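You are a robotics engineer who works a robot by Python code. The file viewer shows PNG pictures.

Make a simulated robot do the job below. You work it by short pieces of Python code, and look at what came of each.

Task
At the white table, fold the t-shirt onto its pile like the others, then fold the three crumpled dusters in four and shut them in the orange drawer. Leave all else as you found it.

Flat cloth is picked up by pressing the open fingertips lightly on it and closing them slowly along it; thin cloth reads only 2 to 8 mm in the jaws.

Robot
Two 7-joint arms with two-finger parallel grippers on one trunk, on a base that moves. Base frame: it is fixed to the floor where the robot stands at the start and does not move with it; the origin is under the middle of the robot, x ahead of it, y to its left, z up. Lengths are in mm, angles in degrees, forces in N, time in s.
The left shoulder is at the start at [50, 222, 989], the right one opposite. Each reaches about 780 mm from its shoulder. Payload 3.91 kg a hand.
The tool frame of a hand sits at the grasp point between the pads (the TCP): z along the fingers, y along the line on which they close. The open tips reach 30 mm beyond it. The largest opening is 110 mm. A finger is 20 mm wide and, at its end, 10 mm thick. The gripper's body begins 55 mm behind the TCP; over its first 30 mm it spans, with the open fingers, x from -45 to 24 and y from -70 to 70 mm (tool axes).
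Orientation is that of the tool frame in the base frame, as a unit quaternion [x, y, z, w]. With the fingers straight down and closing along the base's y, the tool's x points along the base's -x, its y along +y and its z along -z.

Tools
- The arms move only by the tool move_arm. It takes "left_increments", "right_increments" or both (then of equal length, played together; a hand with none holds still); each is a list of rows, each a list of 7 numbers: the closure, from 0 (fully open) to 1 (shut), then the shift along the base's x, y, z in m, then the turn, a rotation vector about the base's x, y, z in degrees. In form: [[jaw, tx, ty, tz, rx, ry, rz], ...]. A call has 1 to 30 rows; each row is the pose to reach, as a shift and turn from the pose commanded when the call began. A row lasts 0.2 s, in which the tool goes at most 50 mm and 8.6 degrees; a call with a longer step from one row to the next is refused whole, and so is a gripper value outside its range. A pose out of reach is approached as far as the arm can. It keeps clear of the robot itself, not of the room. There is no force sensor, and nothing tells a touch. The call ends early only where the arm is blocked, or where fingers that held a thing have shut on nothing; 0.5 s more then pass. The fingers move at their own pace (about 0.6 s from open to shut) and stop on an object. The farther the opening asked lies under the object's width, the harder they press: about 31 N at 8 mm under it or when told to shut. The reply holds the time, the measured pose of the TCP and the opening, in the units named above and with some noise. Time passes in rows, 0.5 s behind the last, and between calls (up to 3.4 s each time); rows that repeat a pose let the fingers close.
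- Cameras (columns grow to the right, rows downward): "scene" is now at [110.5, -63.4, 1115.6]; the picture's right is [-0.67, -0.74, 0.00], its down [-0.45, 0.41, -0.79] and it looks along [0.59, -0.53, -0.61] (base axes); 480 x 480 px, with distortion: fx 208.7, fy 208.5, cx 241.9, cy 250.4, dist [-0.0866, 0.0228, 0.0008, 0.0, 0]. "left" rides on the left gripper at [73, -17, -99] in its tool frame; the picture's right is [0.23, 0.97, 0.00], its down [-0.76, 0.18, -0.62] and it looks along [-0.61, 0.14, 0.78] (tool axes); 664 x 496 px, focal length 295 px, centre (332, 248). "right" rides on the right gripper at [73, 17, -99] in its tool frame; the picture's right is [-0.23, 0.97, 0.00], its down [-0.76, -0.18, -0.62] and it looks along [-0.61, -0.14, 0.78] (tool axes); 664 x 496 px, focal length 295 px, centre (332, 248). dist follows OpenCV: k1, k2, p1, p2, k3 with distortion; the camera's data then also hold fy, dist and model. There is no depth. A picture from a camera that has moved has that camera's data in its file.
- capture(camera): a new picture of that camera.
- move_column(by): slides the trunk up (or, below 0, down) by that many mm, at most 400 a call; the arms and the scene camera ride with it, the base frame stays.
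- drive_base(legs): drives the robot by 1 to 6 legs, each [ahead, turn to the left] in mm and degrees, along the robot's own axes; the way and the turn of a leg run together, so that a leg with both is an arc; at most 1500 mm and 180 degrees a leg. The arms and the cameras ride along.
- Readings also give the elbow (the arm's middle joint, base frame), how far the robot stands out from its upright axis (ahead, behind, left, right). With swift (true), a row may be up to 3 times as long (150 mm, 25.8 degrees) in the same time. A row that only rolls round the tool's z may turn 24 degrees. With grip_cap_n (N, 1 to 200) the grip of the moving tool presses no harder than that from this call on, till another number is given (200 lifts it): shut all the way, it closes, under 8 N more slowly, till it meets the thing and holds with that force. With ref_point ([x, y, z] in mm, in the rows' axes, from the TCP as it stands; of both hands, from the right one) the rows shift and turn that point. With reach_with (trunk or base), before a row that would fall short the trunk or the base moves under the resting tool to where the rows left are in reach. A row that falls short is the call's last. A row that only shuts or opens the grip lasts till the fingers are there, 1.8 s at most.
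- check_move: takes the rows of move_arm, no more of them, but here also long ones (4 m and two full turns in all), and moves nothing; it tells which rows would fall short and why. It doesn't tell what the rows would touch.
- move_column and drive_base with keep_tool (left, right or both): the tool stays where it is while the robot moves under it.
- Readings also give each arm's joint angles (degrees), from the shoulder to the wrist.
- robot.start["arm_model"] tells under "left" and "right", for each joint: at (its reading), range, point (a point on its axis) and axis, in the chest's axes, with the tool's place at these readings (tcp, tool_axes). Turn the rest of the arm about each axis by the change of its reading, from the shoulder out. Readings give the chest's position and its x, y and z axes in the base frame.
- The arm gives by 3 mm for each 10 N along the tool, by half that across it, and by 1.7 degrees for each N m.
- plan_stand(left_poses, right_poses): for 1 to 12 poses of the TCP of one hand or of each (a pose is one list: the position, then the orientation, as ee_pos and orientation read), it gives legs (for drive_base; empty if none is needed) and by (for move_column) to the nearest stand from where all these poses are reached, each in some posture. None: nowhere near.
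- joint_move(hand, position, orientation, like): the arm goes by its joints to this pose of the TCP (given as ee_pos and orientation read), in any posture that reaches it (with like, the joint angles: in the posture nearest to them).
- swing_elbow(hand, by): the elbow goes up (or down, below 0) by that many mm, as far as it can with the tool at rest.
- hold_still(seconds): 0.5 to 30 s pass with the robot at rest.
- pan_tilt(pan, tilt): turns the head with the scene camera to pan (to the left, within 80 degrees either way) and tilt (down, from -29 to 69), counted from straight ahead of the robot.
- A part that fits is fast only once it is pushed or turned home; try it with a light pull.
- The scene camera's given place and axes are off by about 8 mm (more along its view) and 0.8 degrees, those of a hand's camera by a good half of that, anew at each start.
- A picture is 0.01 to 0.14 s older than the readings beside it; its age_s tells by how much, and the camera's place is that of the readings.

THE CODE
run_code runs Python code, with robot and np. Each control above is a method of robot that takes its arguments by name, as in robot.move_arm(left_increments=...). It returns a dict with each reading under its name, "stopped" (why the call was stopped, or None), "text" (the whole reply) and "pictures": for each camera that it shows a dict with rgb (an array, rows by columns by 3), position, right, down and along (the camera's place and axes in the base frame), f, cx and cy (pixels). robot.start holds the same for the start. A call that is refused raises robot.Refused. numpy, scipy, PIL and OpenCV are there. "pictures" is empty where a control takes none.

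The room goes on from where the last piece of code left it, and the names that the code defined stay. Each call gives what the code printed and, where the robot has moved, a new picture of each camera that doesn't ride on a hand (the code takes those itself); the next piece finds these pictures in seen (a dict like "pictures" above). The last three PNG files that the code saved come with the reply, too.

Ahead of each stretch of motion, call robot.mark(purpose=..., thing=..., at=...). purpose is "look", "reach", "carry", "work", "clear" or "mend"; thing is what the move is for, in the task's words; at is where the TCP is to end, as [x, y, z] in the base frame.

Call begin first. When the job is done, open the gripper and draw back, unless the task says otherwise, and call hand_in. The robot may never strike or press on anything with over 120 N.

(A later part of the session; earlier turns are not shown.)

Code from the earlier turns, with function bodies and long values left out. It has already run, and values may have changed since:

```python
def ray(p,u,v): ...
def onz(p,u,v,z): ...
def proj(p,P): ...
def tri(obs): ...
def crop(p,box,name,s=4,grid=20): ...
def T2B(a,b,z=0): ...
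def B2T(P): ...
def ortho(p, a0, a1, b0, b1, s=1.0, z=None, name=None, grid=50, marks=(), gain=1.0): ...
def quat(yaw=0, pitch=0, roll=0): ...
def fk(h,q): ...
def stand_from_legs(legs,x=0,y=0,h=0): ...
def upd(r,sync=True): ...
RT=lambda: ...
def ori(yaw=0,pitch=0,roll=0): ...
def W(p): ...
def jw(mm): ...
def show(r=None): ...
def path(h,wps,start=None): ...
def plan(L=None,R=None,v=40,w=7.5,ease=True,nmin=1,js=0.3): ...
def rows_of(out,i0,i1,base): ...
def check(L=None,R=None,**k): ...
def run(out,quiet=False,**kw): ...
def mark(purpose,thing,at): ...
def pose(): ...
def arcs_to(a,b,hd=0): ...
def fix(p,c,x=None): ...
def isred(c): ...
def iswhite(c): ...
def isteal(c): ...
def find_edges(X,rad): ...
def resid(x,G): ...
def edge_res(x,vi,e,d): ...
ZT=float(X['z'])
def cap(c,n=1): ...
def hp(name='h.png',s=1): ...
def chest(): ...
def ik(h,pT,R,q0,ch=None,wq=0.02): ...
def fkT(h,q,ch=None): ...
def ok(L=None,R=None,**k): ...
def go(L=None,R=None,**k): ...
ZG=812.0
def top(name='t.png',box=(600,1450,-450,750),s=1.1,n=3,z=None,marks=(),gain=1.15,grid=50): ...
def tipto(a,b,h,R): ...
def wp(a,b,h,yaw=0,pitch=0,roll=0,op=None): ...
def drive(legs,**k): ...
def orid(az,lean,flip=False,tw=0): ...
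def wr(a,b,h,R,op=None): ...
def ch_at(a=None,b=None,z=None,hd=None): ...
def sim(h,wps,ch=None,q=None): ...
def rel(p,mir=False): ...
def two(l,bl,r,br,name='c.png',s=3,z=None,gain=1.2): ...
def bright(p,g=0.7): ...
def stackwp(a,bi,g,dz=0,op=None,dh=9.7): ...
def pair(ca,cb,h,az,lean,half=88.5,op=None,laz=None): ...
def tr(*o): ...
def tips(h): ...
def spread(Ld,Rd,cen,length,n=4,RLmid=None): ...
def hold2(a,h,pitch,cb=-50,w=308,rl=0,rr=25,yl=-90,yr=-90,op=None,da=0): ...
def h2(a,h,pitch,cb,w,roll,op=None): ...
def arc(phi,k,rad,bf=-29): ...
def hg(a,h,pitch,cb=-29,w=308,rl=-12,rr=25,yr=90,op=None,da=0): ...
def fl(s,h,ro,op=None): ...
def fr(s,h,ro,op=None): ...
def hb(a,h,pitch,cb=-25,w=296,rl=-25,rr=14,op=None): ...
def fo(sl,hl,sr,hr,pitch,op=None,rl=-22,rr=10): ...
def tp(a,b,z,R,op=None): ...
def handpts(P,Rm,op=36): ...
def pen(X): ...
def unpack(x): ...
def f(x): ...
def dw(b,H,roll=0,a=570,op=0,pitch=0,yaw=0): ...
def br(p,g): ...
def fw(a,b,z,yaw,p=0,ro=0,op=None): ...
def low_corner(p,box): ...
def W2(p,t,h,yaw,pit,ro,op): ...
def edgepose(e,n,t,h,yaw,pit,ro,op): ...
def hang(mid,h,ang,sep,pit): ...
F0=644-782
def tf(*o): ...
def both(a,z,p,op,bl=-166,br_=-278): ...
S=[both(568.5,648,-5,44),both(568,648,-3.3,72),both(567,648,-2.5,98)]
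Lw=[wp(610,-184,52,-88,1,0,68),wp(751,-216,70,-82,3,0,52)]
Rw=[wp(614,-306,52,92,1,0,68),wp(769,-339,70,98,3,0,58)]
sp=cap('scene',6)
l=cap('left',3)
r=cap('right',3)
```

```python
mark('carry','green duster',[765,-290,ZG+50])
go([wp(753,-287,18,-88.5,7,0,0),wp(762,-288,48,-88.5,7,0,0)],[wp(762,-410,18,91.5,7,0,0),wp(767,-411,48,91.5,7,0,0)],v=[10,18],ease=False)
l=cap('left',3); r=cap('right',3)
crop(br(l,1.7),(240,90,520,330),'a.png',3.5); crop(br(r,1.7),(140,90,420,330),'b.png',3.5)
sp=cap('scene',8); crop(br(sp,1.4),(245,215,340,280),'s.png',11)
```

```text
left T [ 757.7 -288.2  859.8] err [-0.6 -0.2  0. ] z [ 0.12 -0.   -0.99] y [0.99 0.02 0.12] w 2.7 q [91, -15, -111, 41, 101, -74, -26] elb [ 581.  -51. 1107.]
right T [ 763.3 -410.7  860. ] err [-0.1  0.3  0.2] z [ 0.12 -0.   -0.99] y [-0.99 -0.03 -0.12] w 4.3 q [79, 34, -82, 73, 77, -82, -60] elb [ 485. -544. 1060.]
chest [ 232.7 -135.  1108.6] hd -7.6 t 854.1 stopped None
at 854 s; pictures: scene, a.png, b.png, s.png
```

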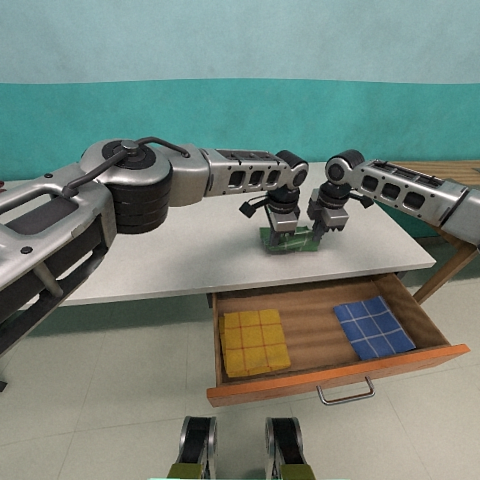

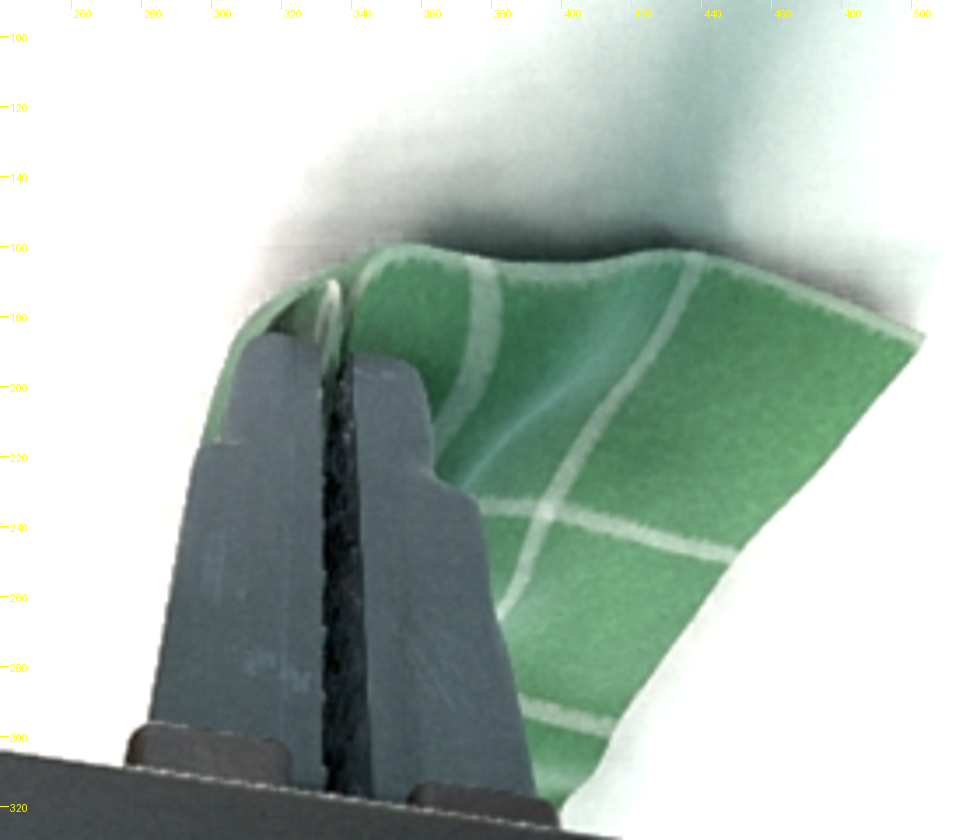

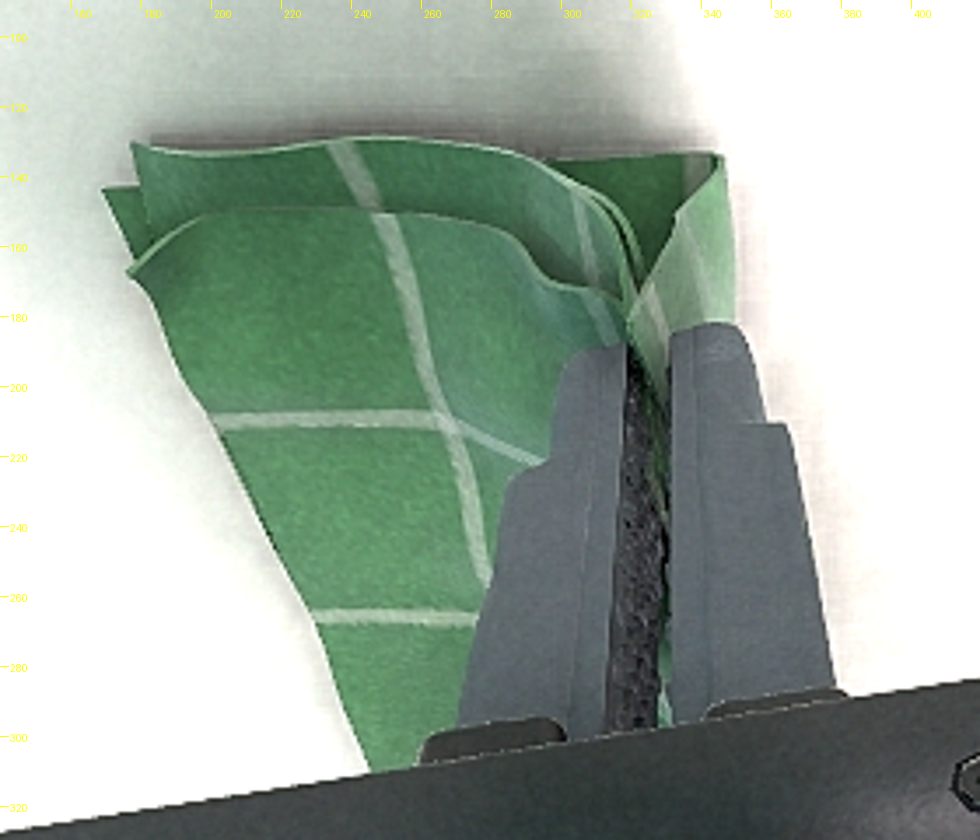

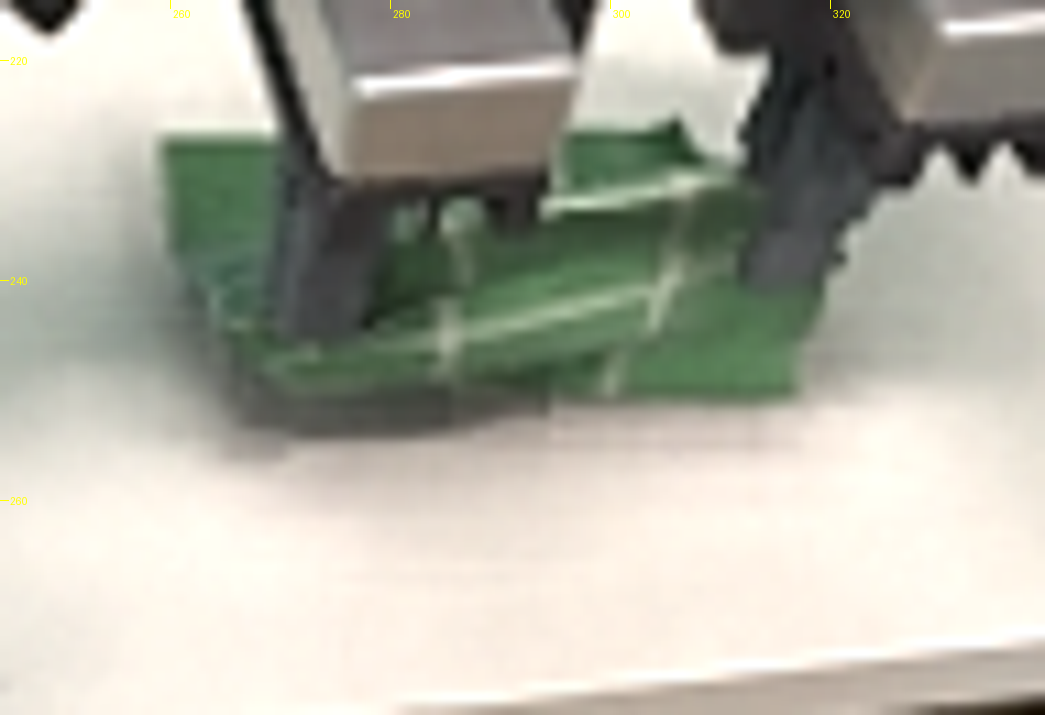

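```python
mark('mend','green duster',[735,-287,ZG+8])
go([wp(750,-287,26,-88.5,5,0,0),wp(738,-287,7,-88.5,0,0,0)],[wp(758,-410,28,91.5,5,0,0),wp(748,-410,9,91.5,0,0,0)],v=[14,10],ease=False,quiet=True)
go([wp(715,-287,10,-88.5,-4,0,50),wp(722,-287,48,-88.5,-2,0,50)],[wp(722,-410,12,91.5,-4,0,56),wp(728,-410,52,91.5,-2,0,56)],v=[8,20],js=0.1,ease=False)
l=cap('left',3); r=cap('right',3)
two(l,(670,890,-450,-240),r,(670,890,-450,-240),s=3.2,z=ZT+4,gain=1.5,name='d.png')
l,r=hp()
sp=cap('scene',8); crop(br(sp,1.4),(245,215,340,280),'s.png',11)
```

```text
left T [ 722.  -287.   859.3] err [-1.1  0.  -0.7] z [-0.04 -0.   -1.  ] y [ 1.    0.03 -0.04] w 49.5 q [91, -13, -108, 44, 106, -79, -26] elb [ 583.  -44. 1106.]
right T [ 729.  -410.1  864.2] err [-0.1 -0.1  0.2] z [-0.03 -0.   -1.  ] y [-1.   -0.03  0.03] w 56.6 q [78, 35, -81, 75, 81, -91, -59] elb [ 482. -547. 1060.]
chest [ 232.7 -134.9 1108.7] hd -7.6 t 857.9 stopped None
at 858 s; pictures: scene, d.png, h.png, s.png
```

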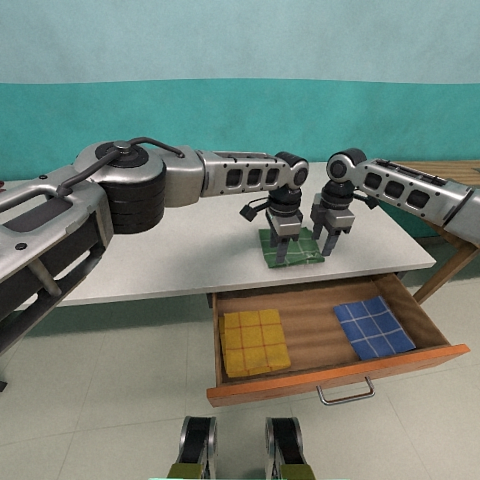

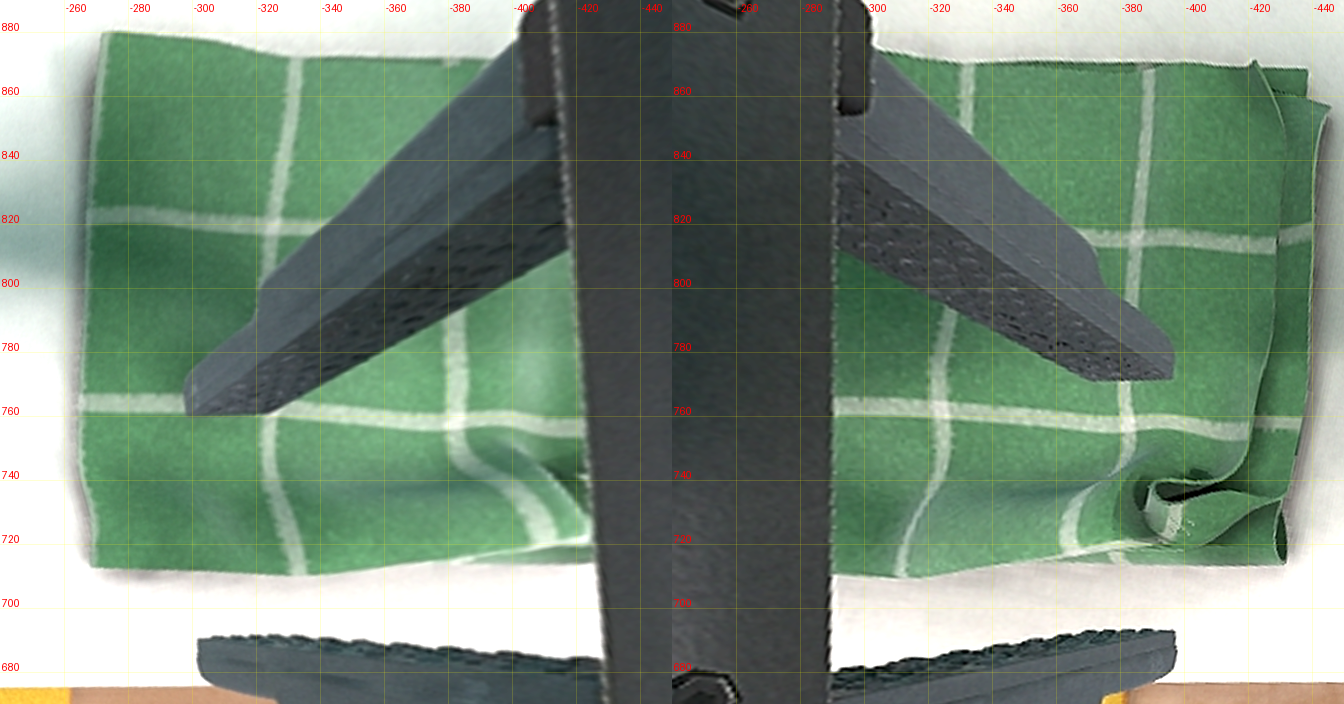

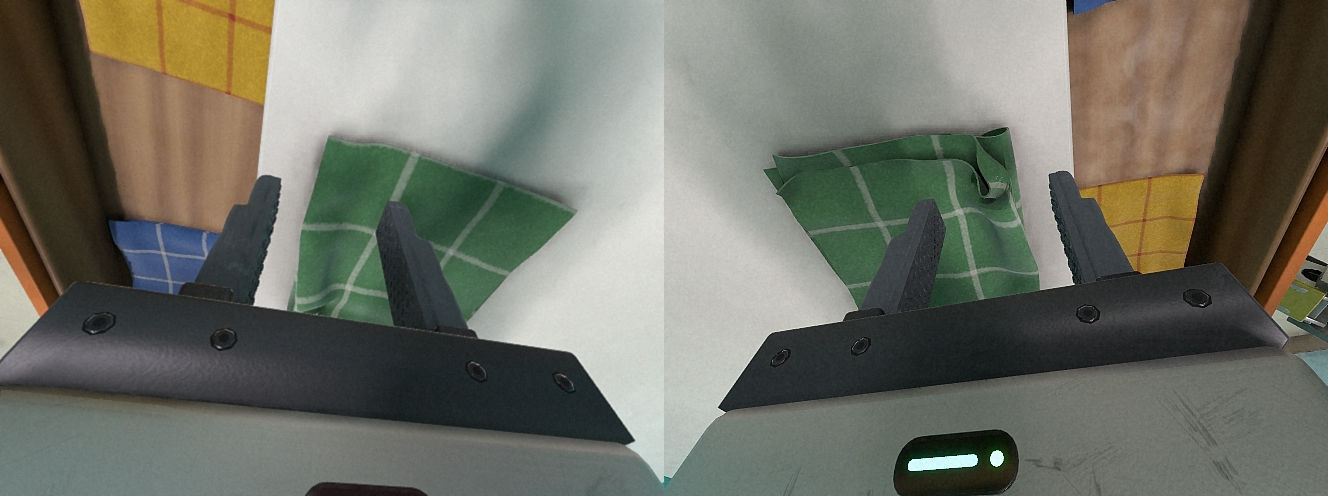

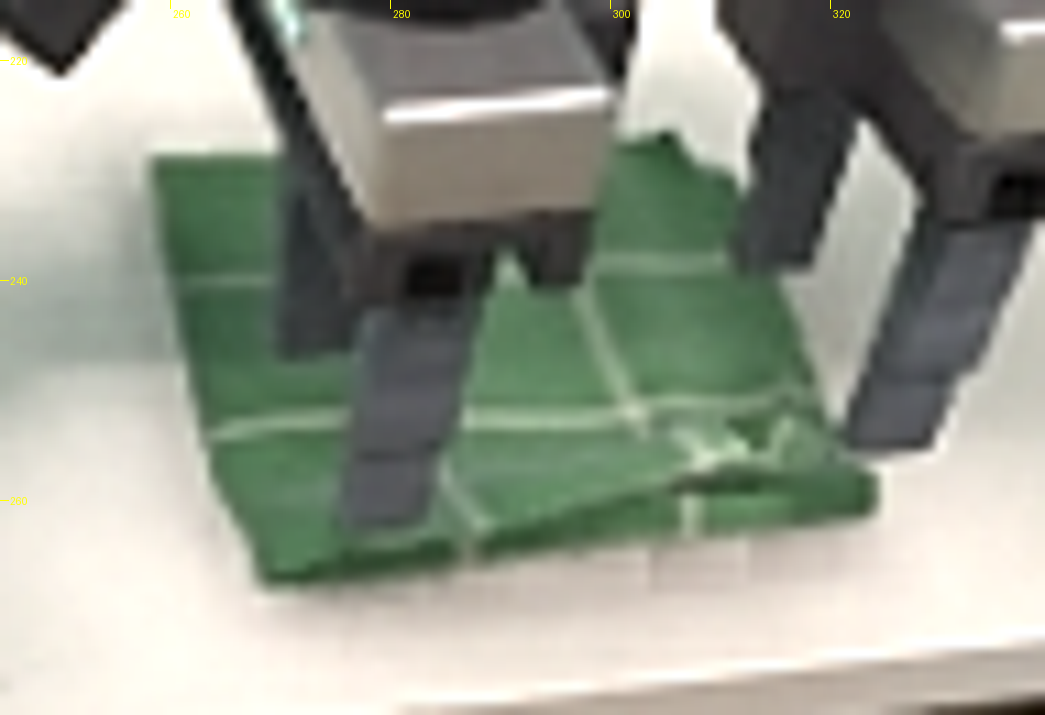

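```python
mark('mend','green duster',[729,-288,ZG-4])
go([wp(729,-288,20,-90,4.2,0,46),wp(729,-288,-4.6,-90,4.2,0,46)],[wp(733,-410,24,90,4,0,50),wp(733,-410,-4.6,90,4,0,50)],v=[22,10],ease=False)
go([wp(733,-288,-4.6,-90,4.9,0,38),wp(737,-288,-4.6,-90,5.8,0,30)],
   [wp(737.5,-410,-4.6,90,4.7,0,41),wp(742,-410,-4.6,90,5.6,0,32)],js=0.05,ease=False)
l=cap('left',2); r=cap('right',2)
crop(br(l,1.7),(240,90,520,330),'a.png',4); crop(br(r,1.7),(140,90,420,330),'b.png',4)
```

```text
left T [ 725.5 -288.3  812.1] err [-1.3 -0.3  4.8] z [ 0.07 -0.   -1.  ] y [1.   0.   0.07] w 45.6 q [86, -14, -112, 46, 99, -71, -23] elb [ 581.  -46. 1084.]
right T [ 730.9 -410.1  812.1] err [ 0.  -0.1  4.8] z [ 0.07  0.   -1.  ] y [-1.   -0.   -0.07] w 50.3 q [73, 37, -84, 78, 75, -80, -56] elb [ 470. -554. 1039.]
chest [ 231.1 -134.3 1109.4] hd -7.6 t 859.2 stopped None
left T [ 728.2 -288.8  811.9] err [-5.8 -0.8  4.7] z [ 0.08  0.   -1.  ] y [ 1.   -0.    0.08] w 30.4 q [86, -14, -112, 45, 98, -70, -24] elb [ 580.  -48. 1083.]
right T [ 737.2 -410.   812. ] err [-1.9  0.   4.7] z [ 0.1 -0.  -1. ] y [-1.   0.  -0.1] w 32.0 q [73, 36, -84, 77, 74, -79, -56] elb [ 472. -552. 1038.]
chest [ 230.3 -134.2 1108.9] hd -7.6 t 860.3 stopped None
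at 860 s; pictures: scene, a.png, b.png
```

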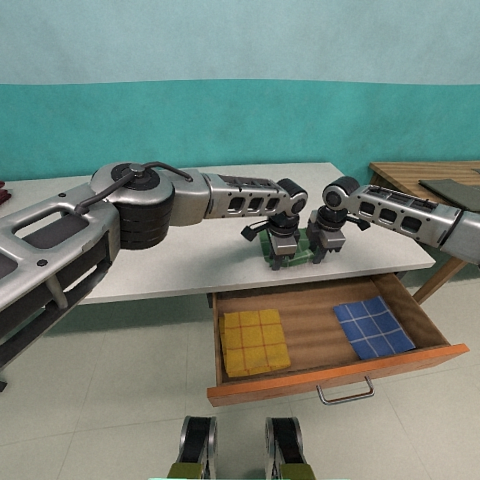

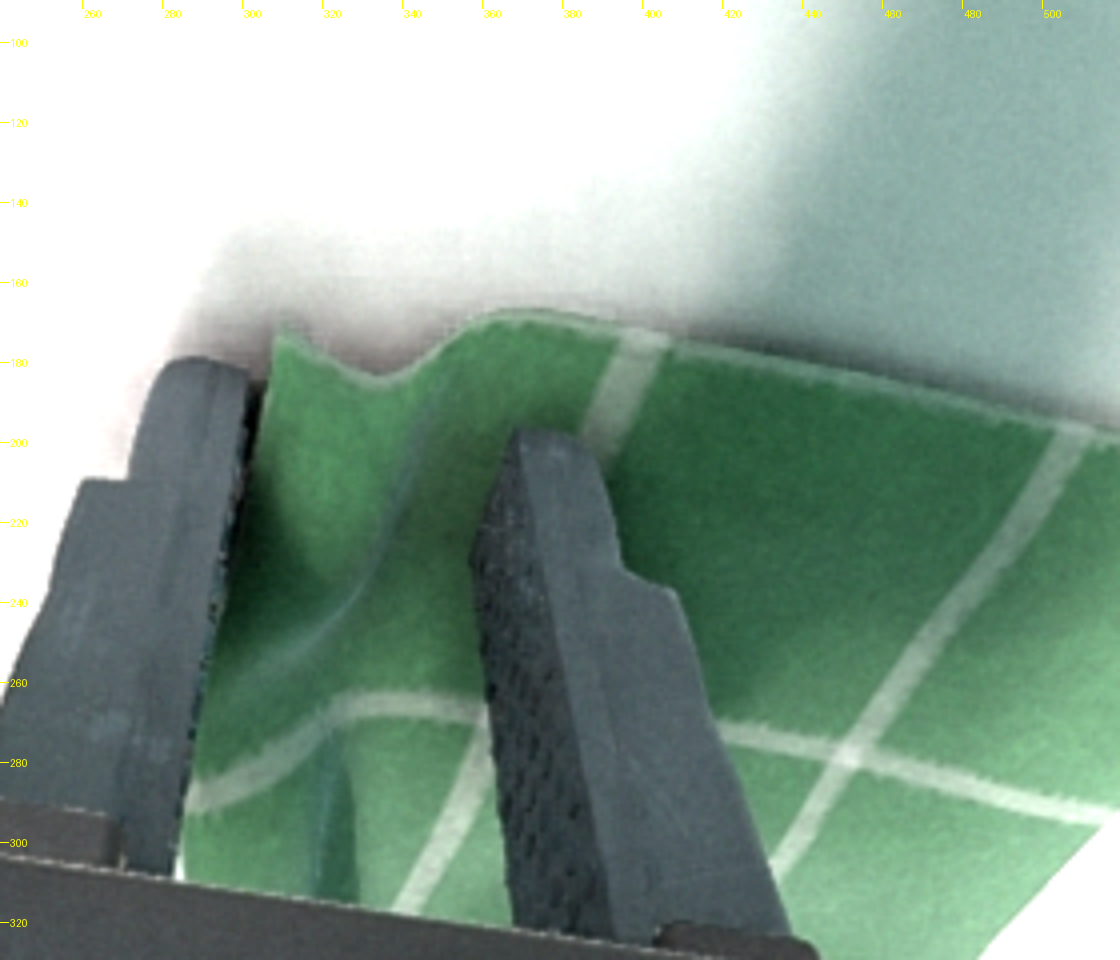

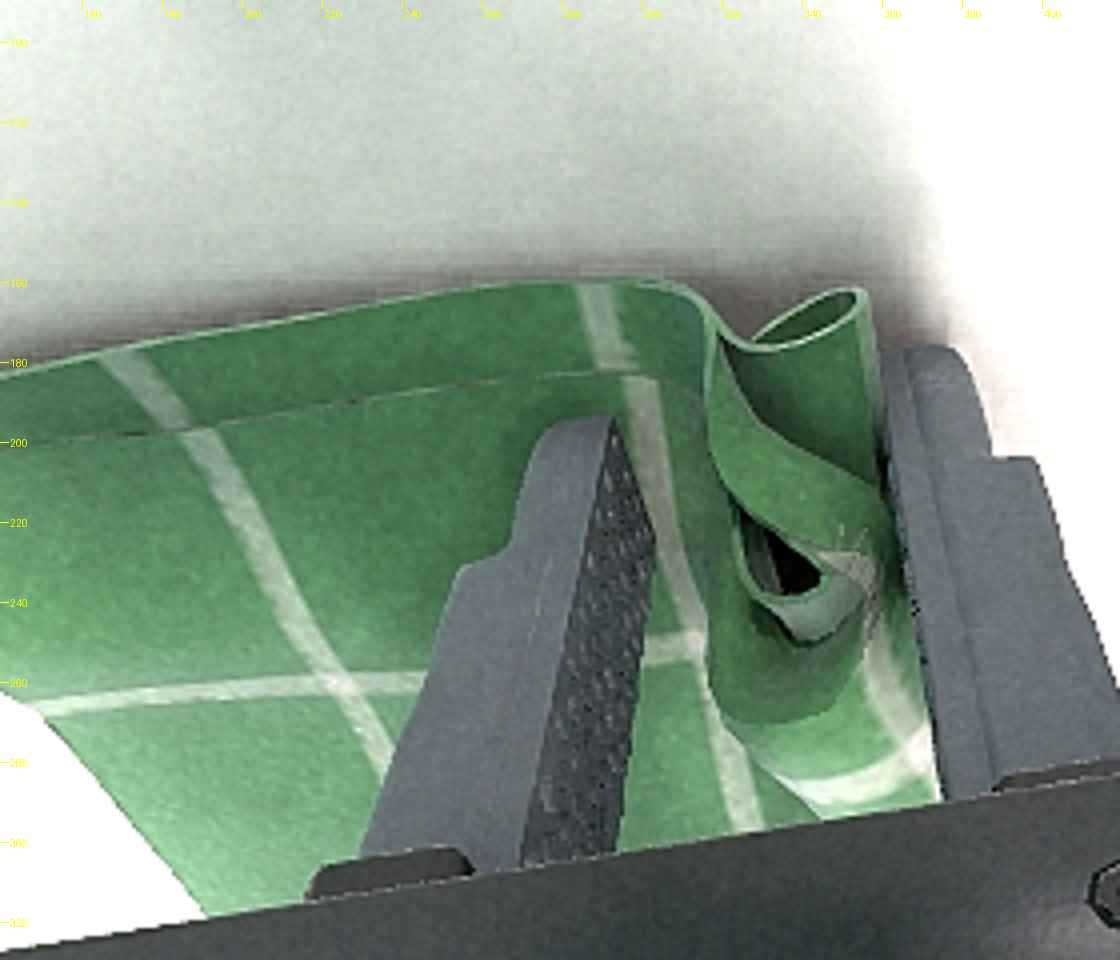

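```python
go([wp(741,-288,-3.4,-90,7,0,18),wp(746,-288,-2.4,-90,8,0,7),wp(748,-288,0.5,-90,8,0,0)],
   [wp(748,-410,-3.4,90,7,0,19),wp(753.5,-410,-2.4,90,8,0,8),wp(755,-410,0.5,90,8,0,0)],js=0.05,ease=False)
mark('carry','green duster',[765,-290,ZG+50])
go([wp(751,-288,16,-90,8,0,0),wp(761,-289,48,-90,7,0,0)],[wp(756,-410,16,90,8,0,0),wp(764,-411,48,90,7,0,0)],v=[9,18],ease=False)
l=cap('left',3); r=cap('right',3)
crop(br(l,1.7),(240,90,520,330),'a.png',3.5); crop(br(r,1.7),(140,90,420,330),'b.png',3.5)
sp=cap('scene',8); crop(br(sp,1.4),(245,215,340,280),'s.png',11)
```

```text
left T [ 742.9 -289.4  815.2] err [-0.9 -1.4  3. ] z [ 0.14  0.   -0.99] y [0.99 0.   0.14] w 4.3 q [87, -14, -113, 45, 96, -69, -22] elb [ 581.  -48. 1086.]
right T [ 750.3 -410.   813.3] err [-0.5  0.   1.1] z [ 0.14 -0.   -0.99] y [-0.99  0.   -0.14] w 10.1 q [73, 36, -83, 76, 73, -77, -56] elb [ 474. -549. 1037.]
chest [ 232.  -134.8 1108.8] hd -7.6 t 862.0 stopped None
left T [ 755.6 -289.1  859.3] err [-1.8 -0.1 -0.5] z [ 0.12 -0.   -0.99] y [0.99 0.   0.12] w 2.3 q [91, -15, -111, 41, 101, -74, -27] elb [ 580.  -51. 1107.]
right T [ 760.2 -411.2  860.3] err [-0.1 -0.2  0.5] z [ 0.13 -0.   -0.99] y [-0.99  0.   -0.13] w 9.4 q [78, 35, -81, 75, 76, -83, -58] elb [ 482. -547. 1057.]
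chest [ 232.7 -134.9 1108.6] hd -7.6 t 863.4 stopped None
at 863 s; pictures: scene, a.png, b.png, s.png
```

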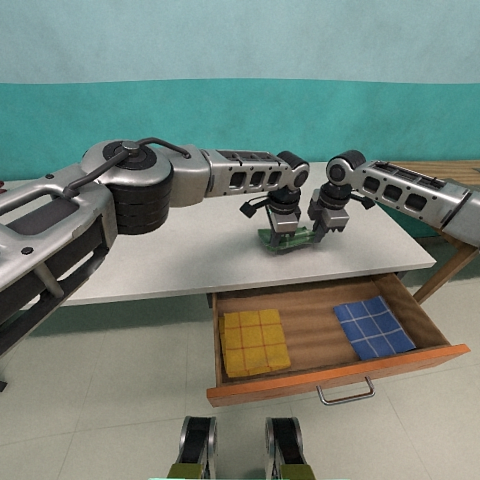

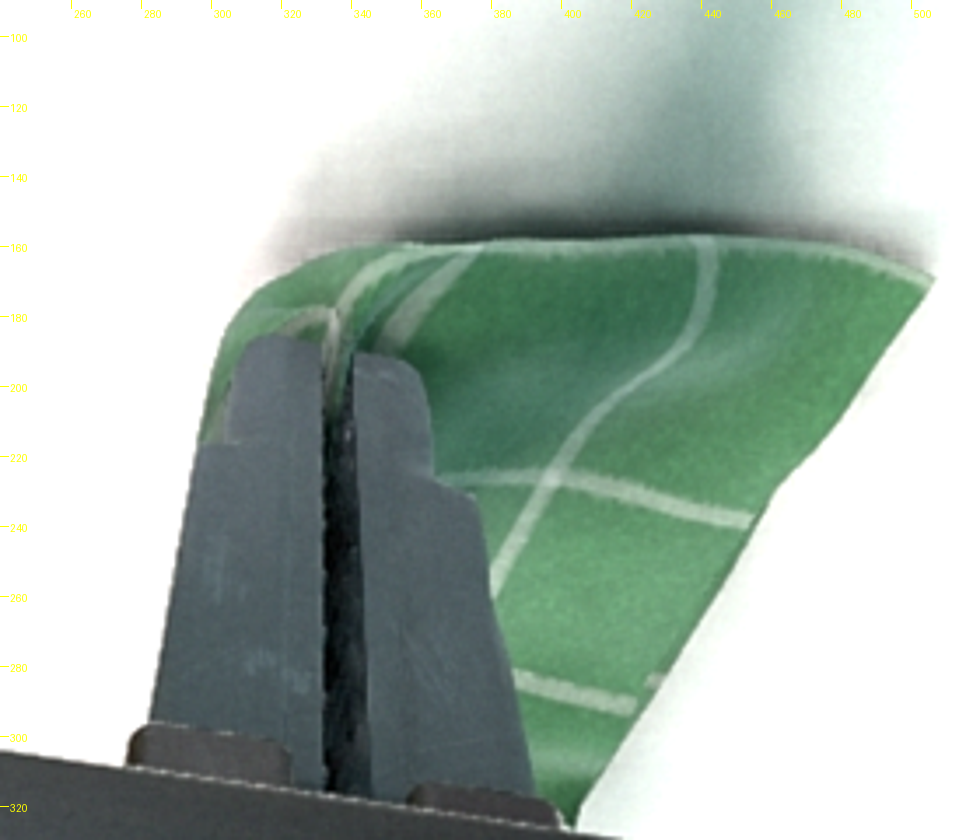

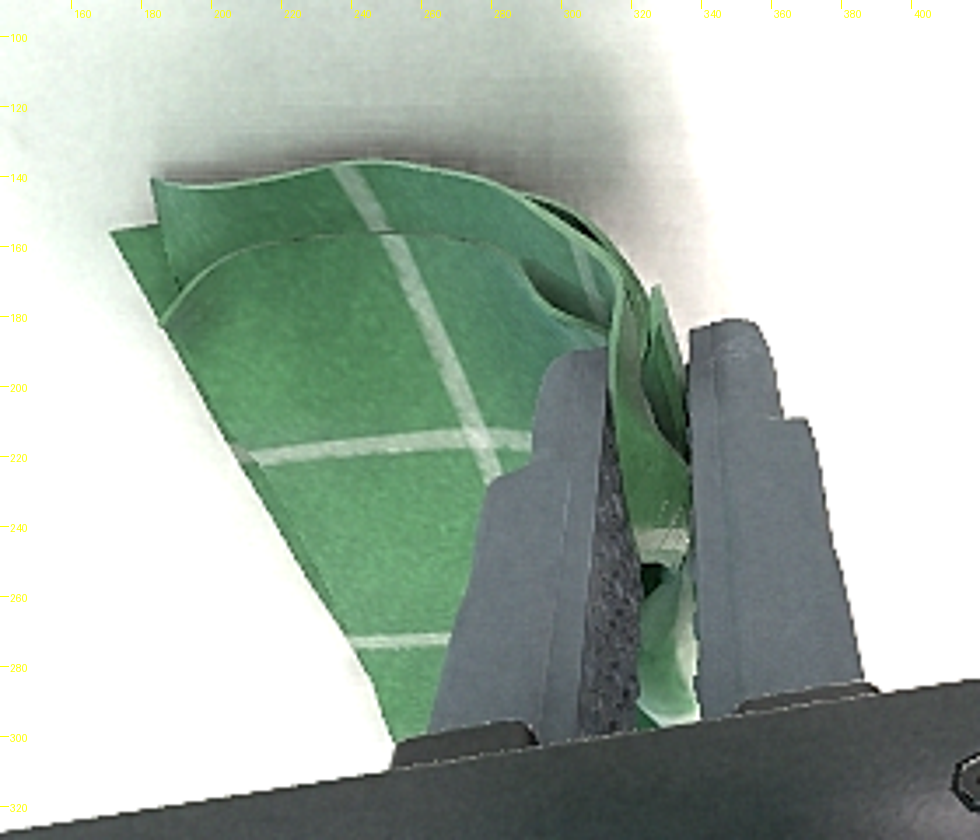

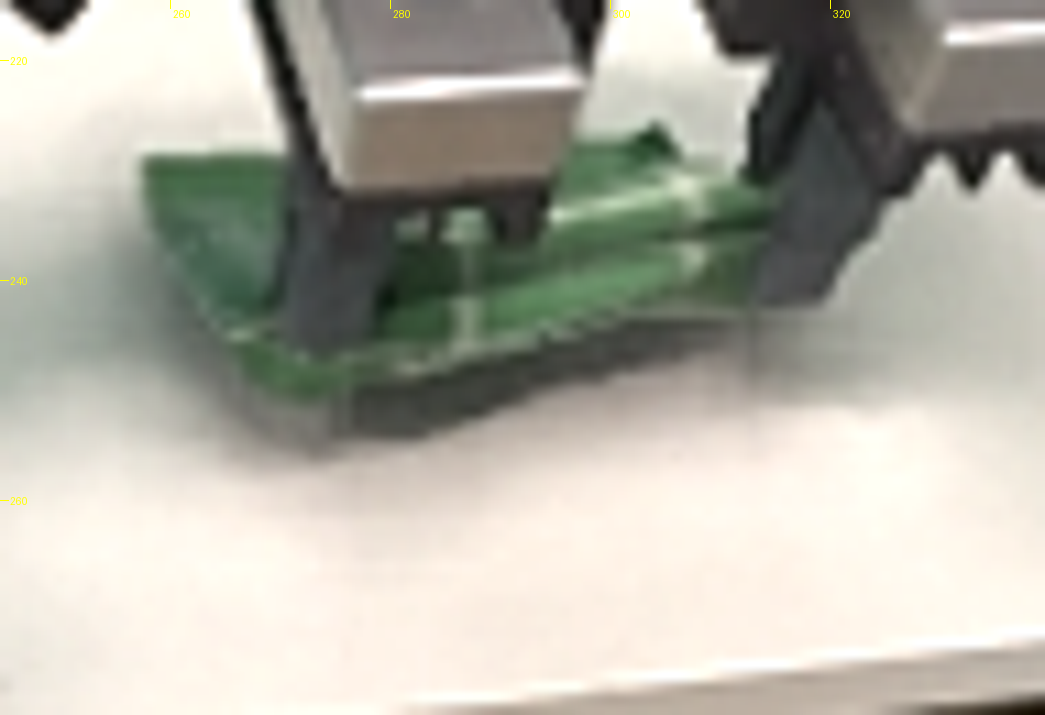

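```python
mark('carry','green duster',[745,-300,ZG+162])
Lw=[wp(768,-291,95,-90,7,0,0),wp(745,-300,164,-90,4,0,0)]
Rw=[wp(769,-413,92,90,7,0,0),wp(745,-422,158,90,4,0,0)]
go(Lw,Rw,v=[20,22])
l=cap('left',1); r=cap('right',1)
crop(br(l,1.6),(240,60,420,310),'a.png',4); crop(br(r,1.5),(250,60,420,310),'b.png',4)
sp=cap('scene',8); crop(br(sp,1.6),(255,170,355,270),'s.png',10)
```

```text
left T [ 741.8 -300.5  975.9] err [-1.1 -0.5 -0. ] z [ 0.07  0.   -1.  ] y [1.   0.   0.07] w 2.3 q [102, -17, -104, 38, 108, -87, -30] elb [ 569.  -60. 1164.]
right T [ 742.9 -422.1  969.6] err [ 0.  -0.1 -0.3] z [ 0.07  0.   -1.  ] y [-1.    0.   -0.07] w 9.4 q [88, 37, -78, 77, 84, -97, -58] elb [ 479. -557. 1106.]
chest [ 232.8 -135.  1108.5] hd -7.6 t 865.3 stopped None
at 867 s; pictures: scene, a.png, b.png, s.png
```

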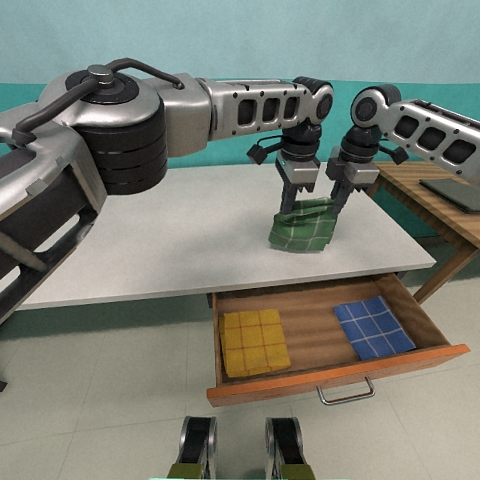

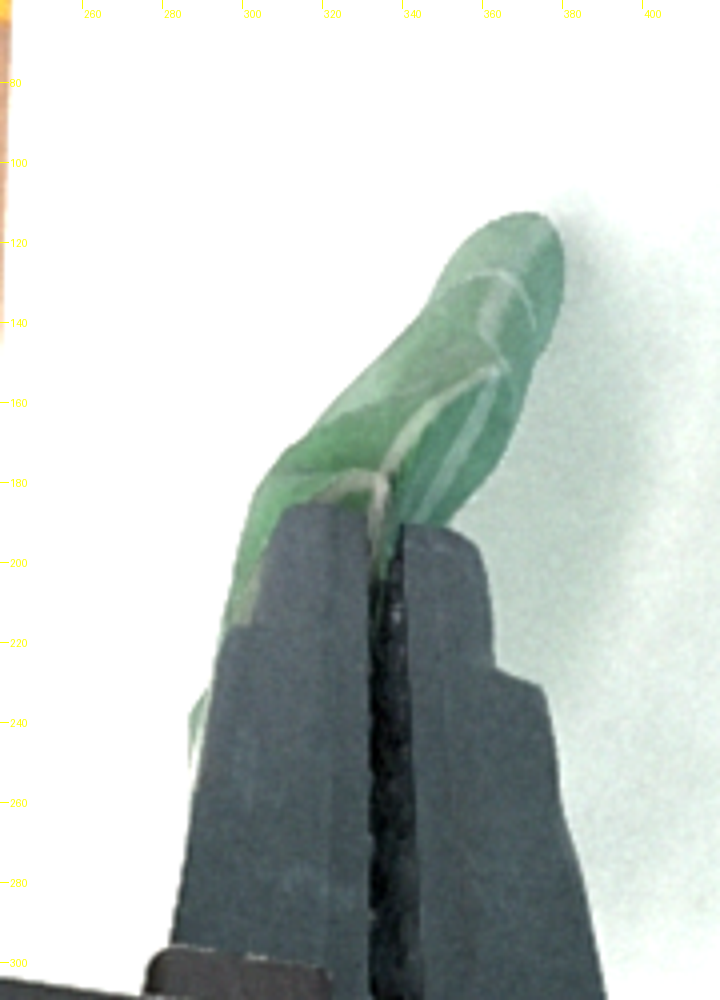

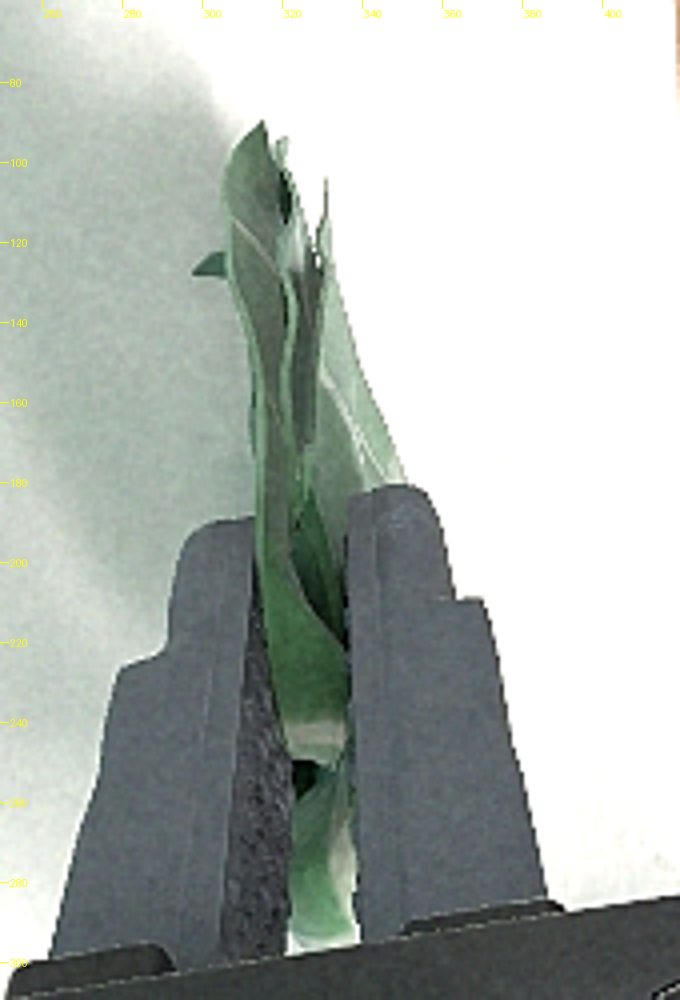

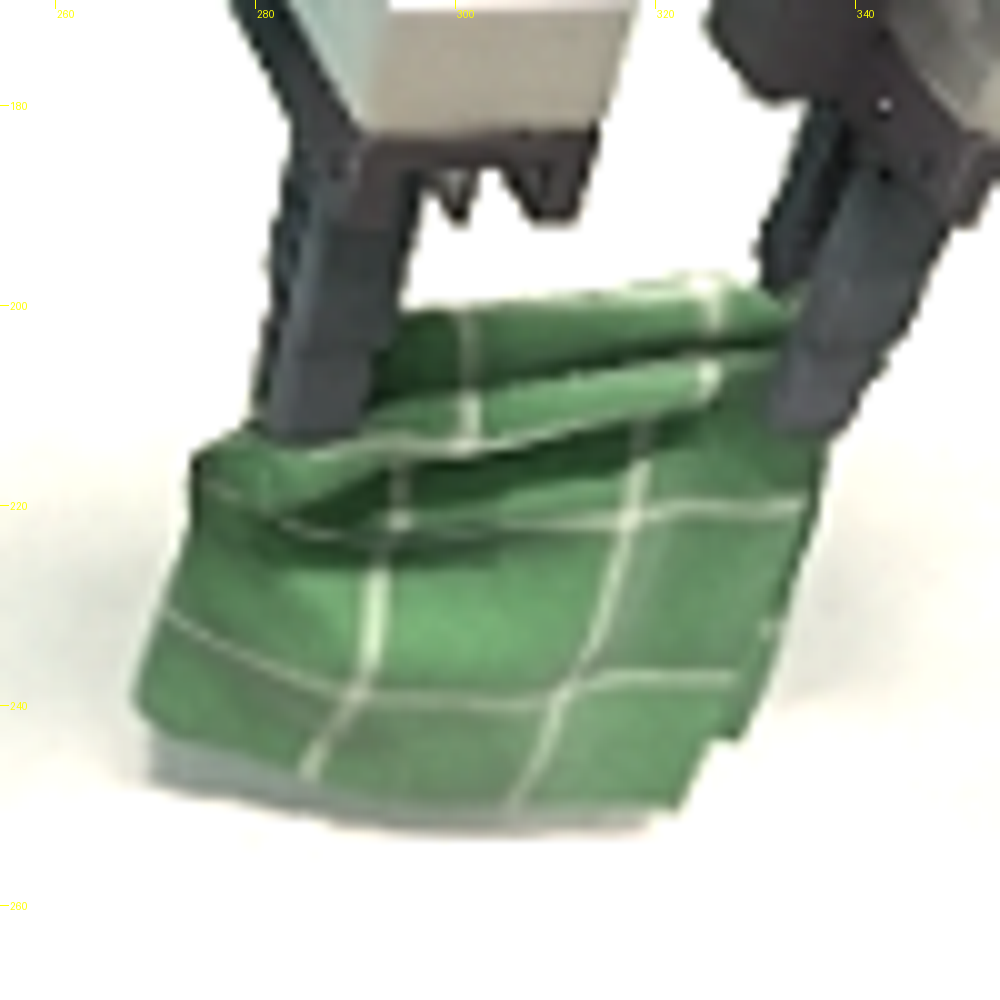

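```python
l=cap('left',2); r=cap('right',2)
tr((l,375,113),(sp,268,240)); tr((r,315,90),(sp,328.5,243.5)); tr((r,331,104),(sp,322,250.5))
ortho(sp,440,740,-680,-100,2,z=648,name='a.png',grid=20,gain=1.2)
```

```text
[ 784. -281.   40.] [[-0.1, 0.2], [-0.1, 0.0]]
[ 758. -455.   33.] [[1.4, -2.4], [-0.6, -0.4]]
[ 751. -438.   13.] [[1.1, -1.7], [-0.5, -0.3]]
at 867 s; pictures: a.png
```

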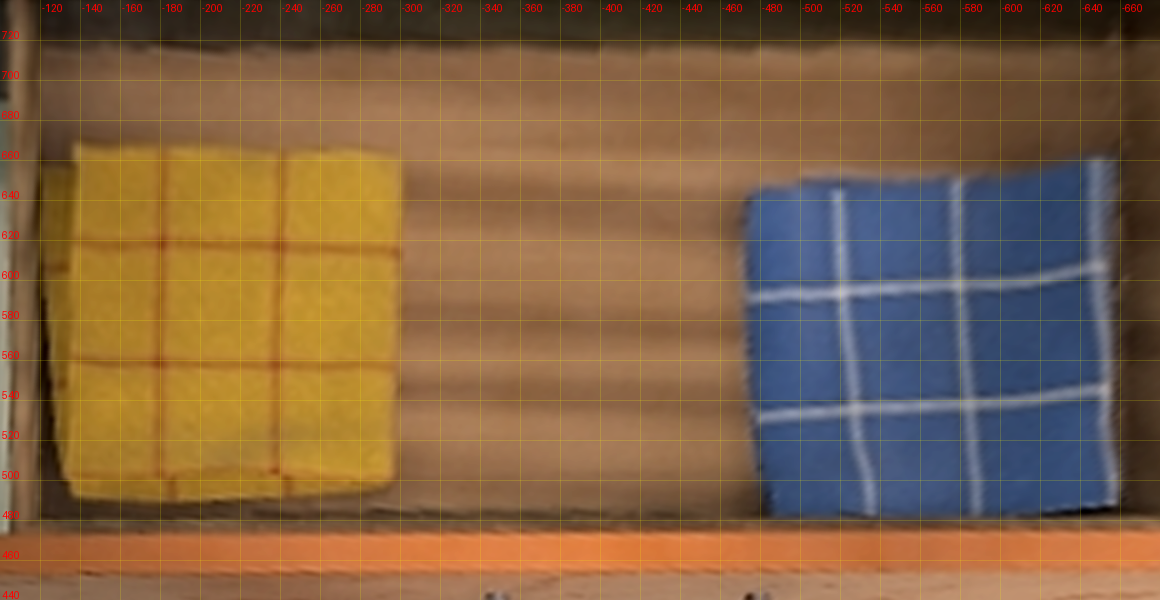

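```python
pts=[(690,-311,166,2),(650,-318,152,0),(637,-320,105,0),(649,-320,F0+176,0),(649,-320,F0+151,0),(633,-320,F0+128,-1),(603,-320,F0+98,-4),(570,-320,F0+62,-9),(542,-320,F0+30,-16),(523,-320,F0+11,-20)]
Lw=[wp(a,b,h,-90,p,0,0) for a,b,h,p in pts]; Rw=[wp(a+1,b-122,h-(4 if h>F0+100 else 0),90,p,0,0) for a,b,h,p in pts]
sim('left',Lw[-2:]); sim('right',Rw[-2:])
mark('carry','green duster',[533,-320,683])
go(Lw,Rw,v=[26,28,24,24,16,16,18,20,18,11])
l=cap('left',2); r=cap('right',2)
crop(br(l,1.8),(240,60,560,330),'a.png',3.5); crop(br(r,1.8),(100,60,420,330),'b.png',3.5)
sp=cap('scene',4); crop(br(sp,1.4),(250,260,400,400),'s.png',7)
```

```text
left [ 550. -320.  703.] [  72  -18 -116   53  105  -67  -14] err 0.0 elb [ 555.  -65. 1013.] wr [ 603. -320.  885.]
left [ 533. -320.  683.] [  67  -19 -116   49  106  -67  -17] err 0.0 elb [544. -69. 994.] wr [ 598. -320.  862.]
right [ 551. -442.  703.] [ 60  51 -92  96  78 -79 -51] err 0.0 elb [ 396. -603. 1006.] wr [ 604. -442.  885.]
right [ 534. -442.  683.] [ 57  50 -93  93  79 -79 -53] err 0.0 elb [ 397. -598.  996.] wr [ 599. -442.  862.]
left T [ 532.2 -320.5  684.4] err [-1.  -0.5  1.2] z [-0.34  0.   -0.94] y [ 0.94  0.   -0.34] w 2.7 q [67, -19, -115, 50, 104, -68, -16] elb [544. -68. 993.]
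right T [ 534.3 -441.9  683.2] err [0.  0.1 0. ] z [-0.34  0.   -0.94] y [-0.94 -0.    0.34] w 9.4 q [57, 50, -93, 93, 79, -79, -53] elb [ 395. -598.  996.]
chest [ 232.5 -134.9 1108.9] hd -7.6 t 872.3 stopped None
at 872 s; pictures: scene, a.png, b.png, s.png
```

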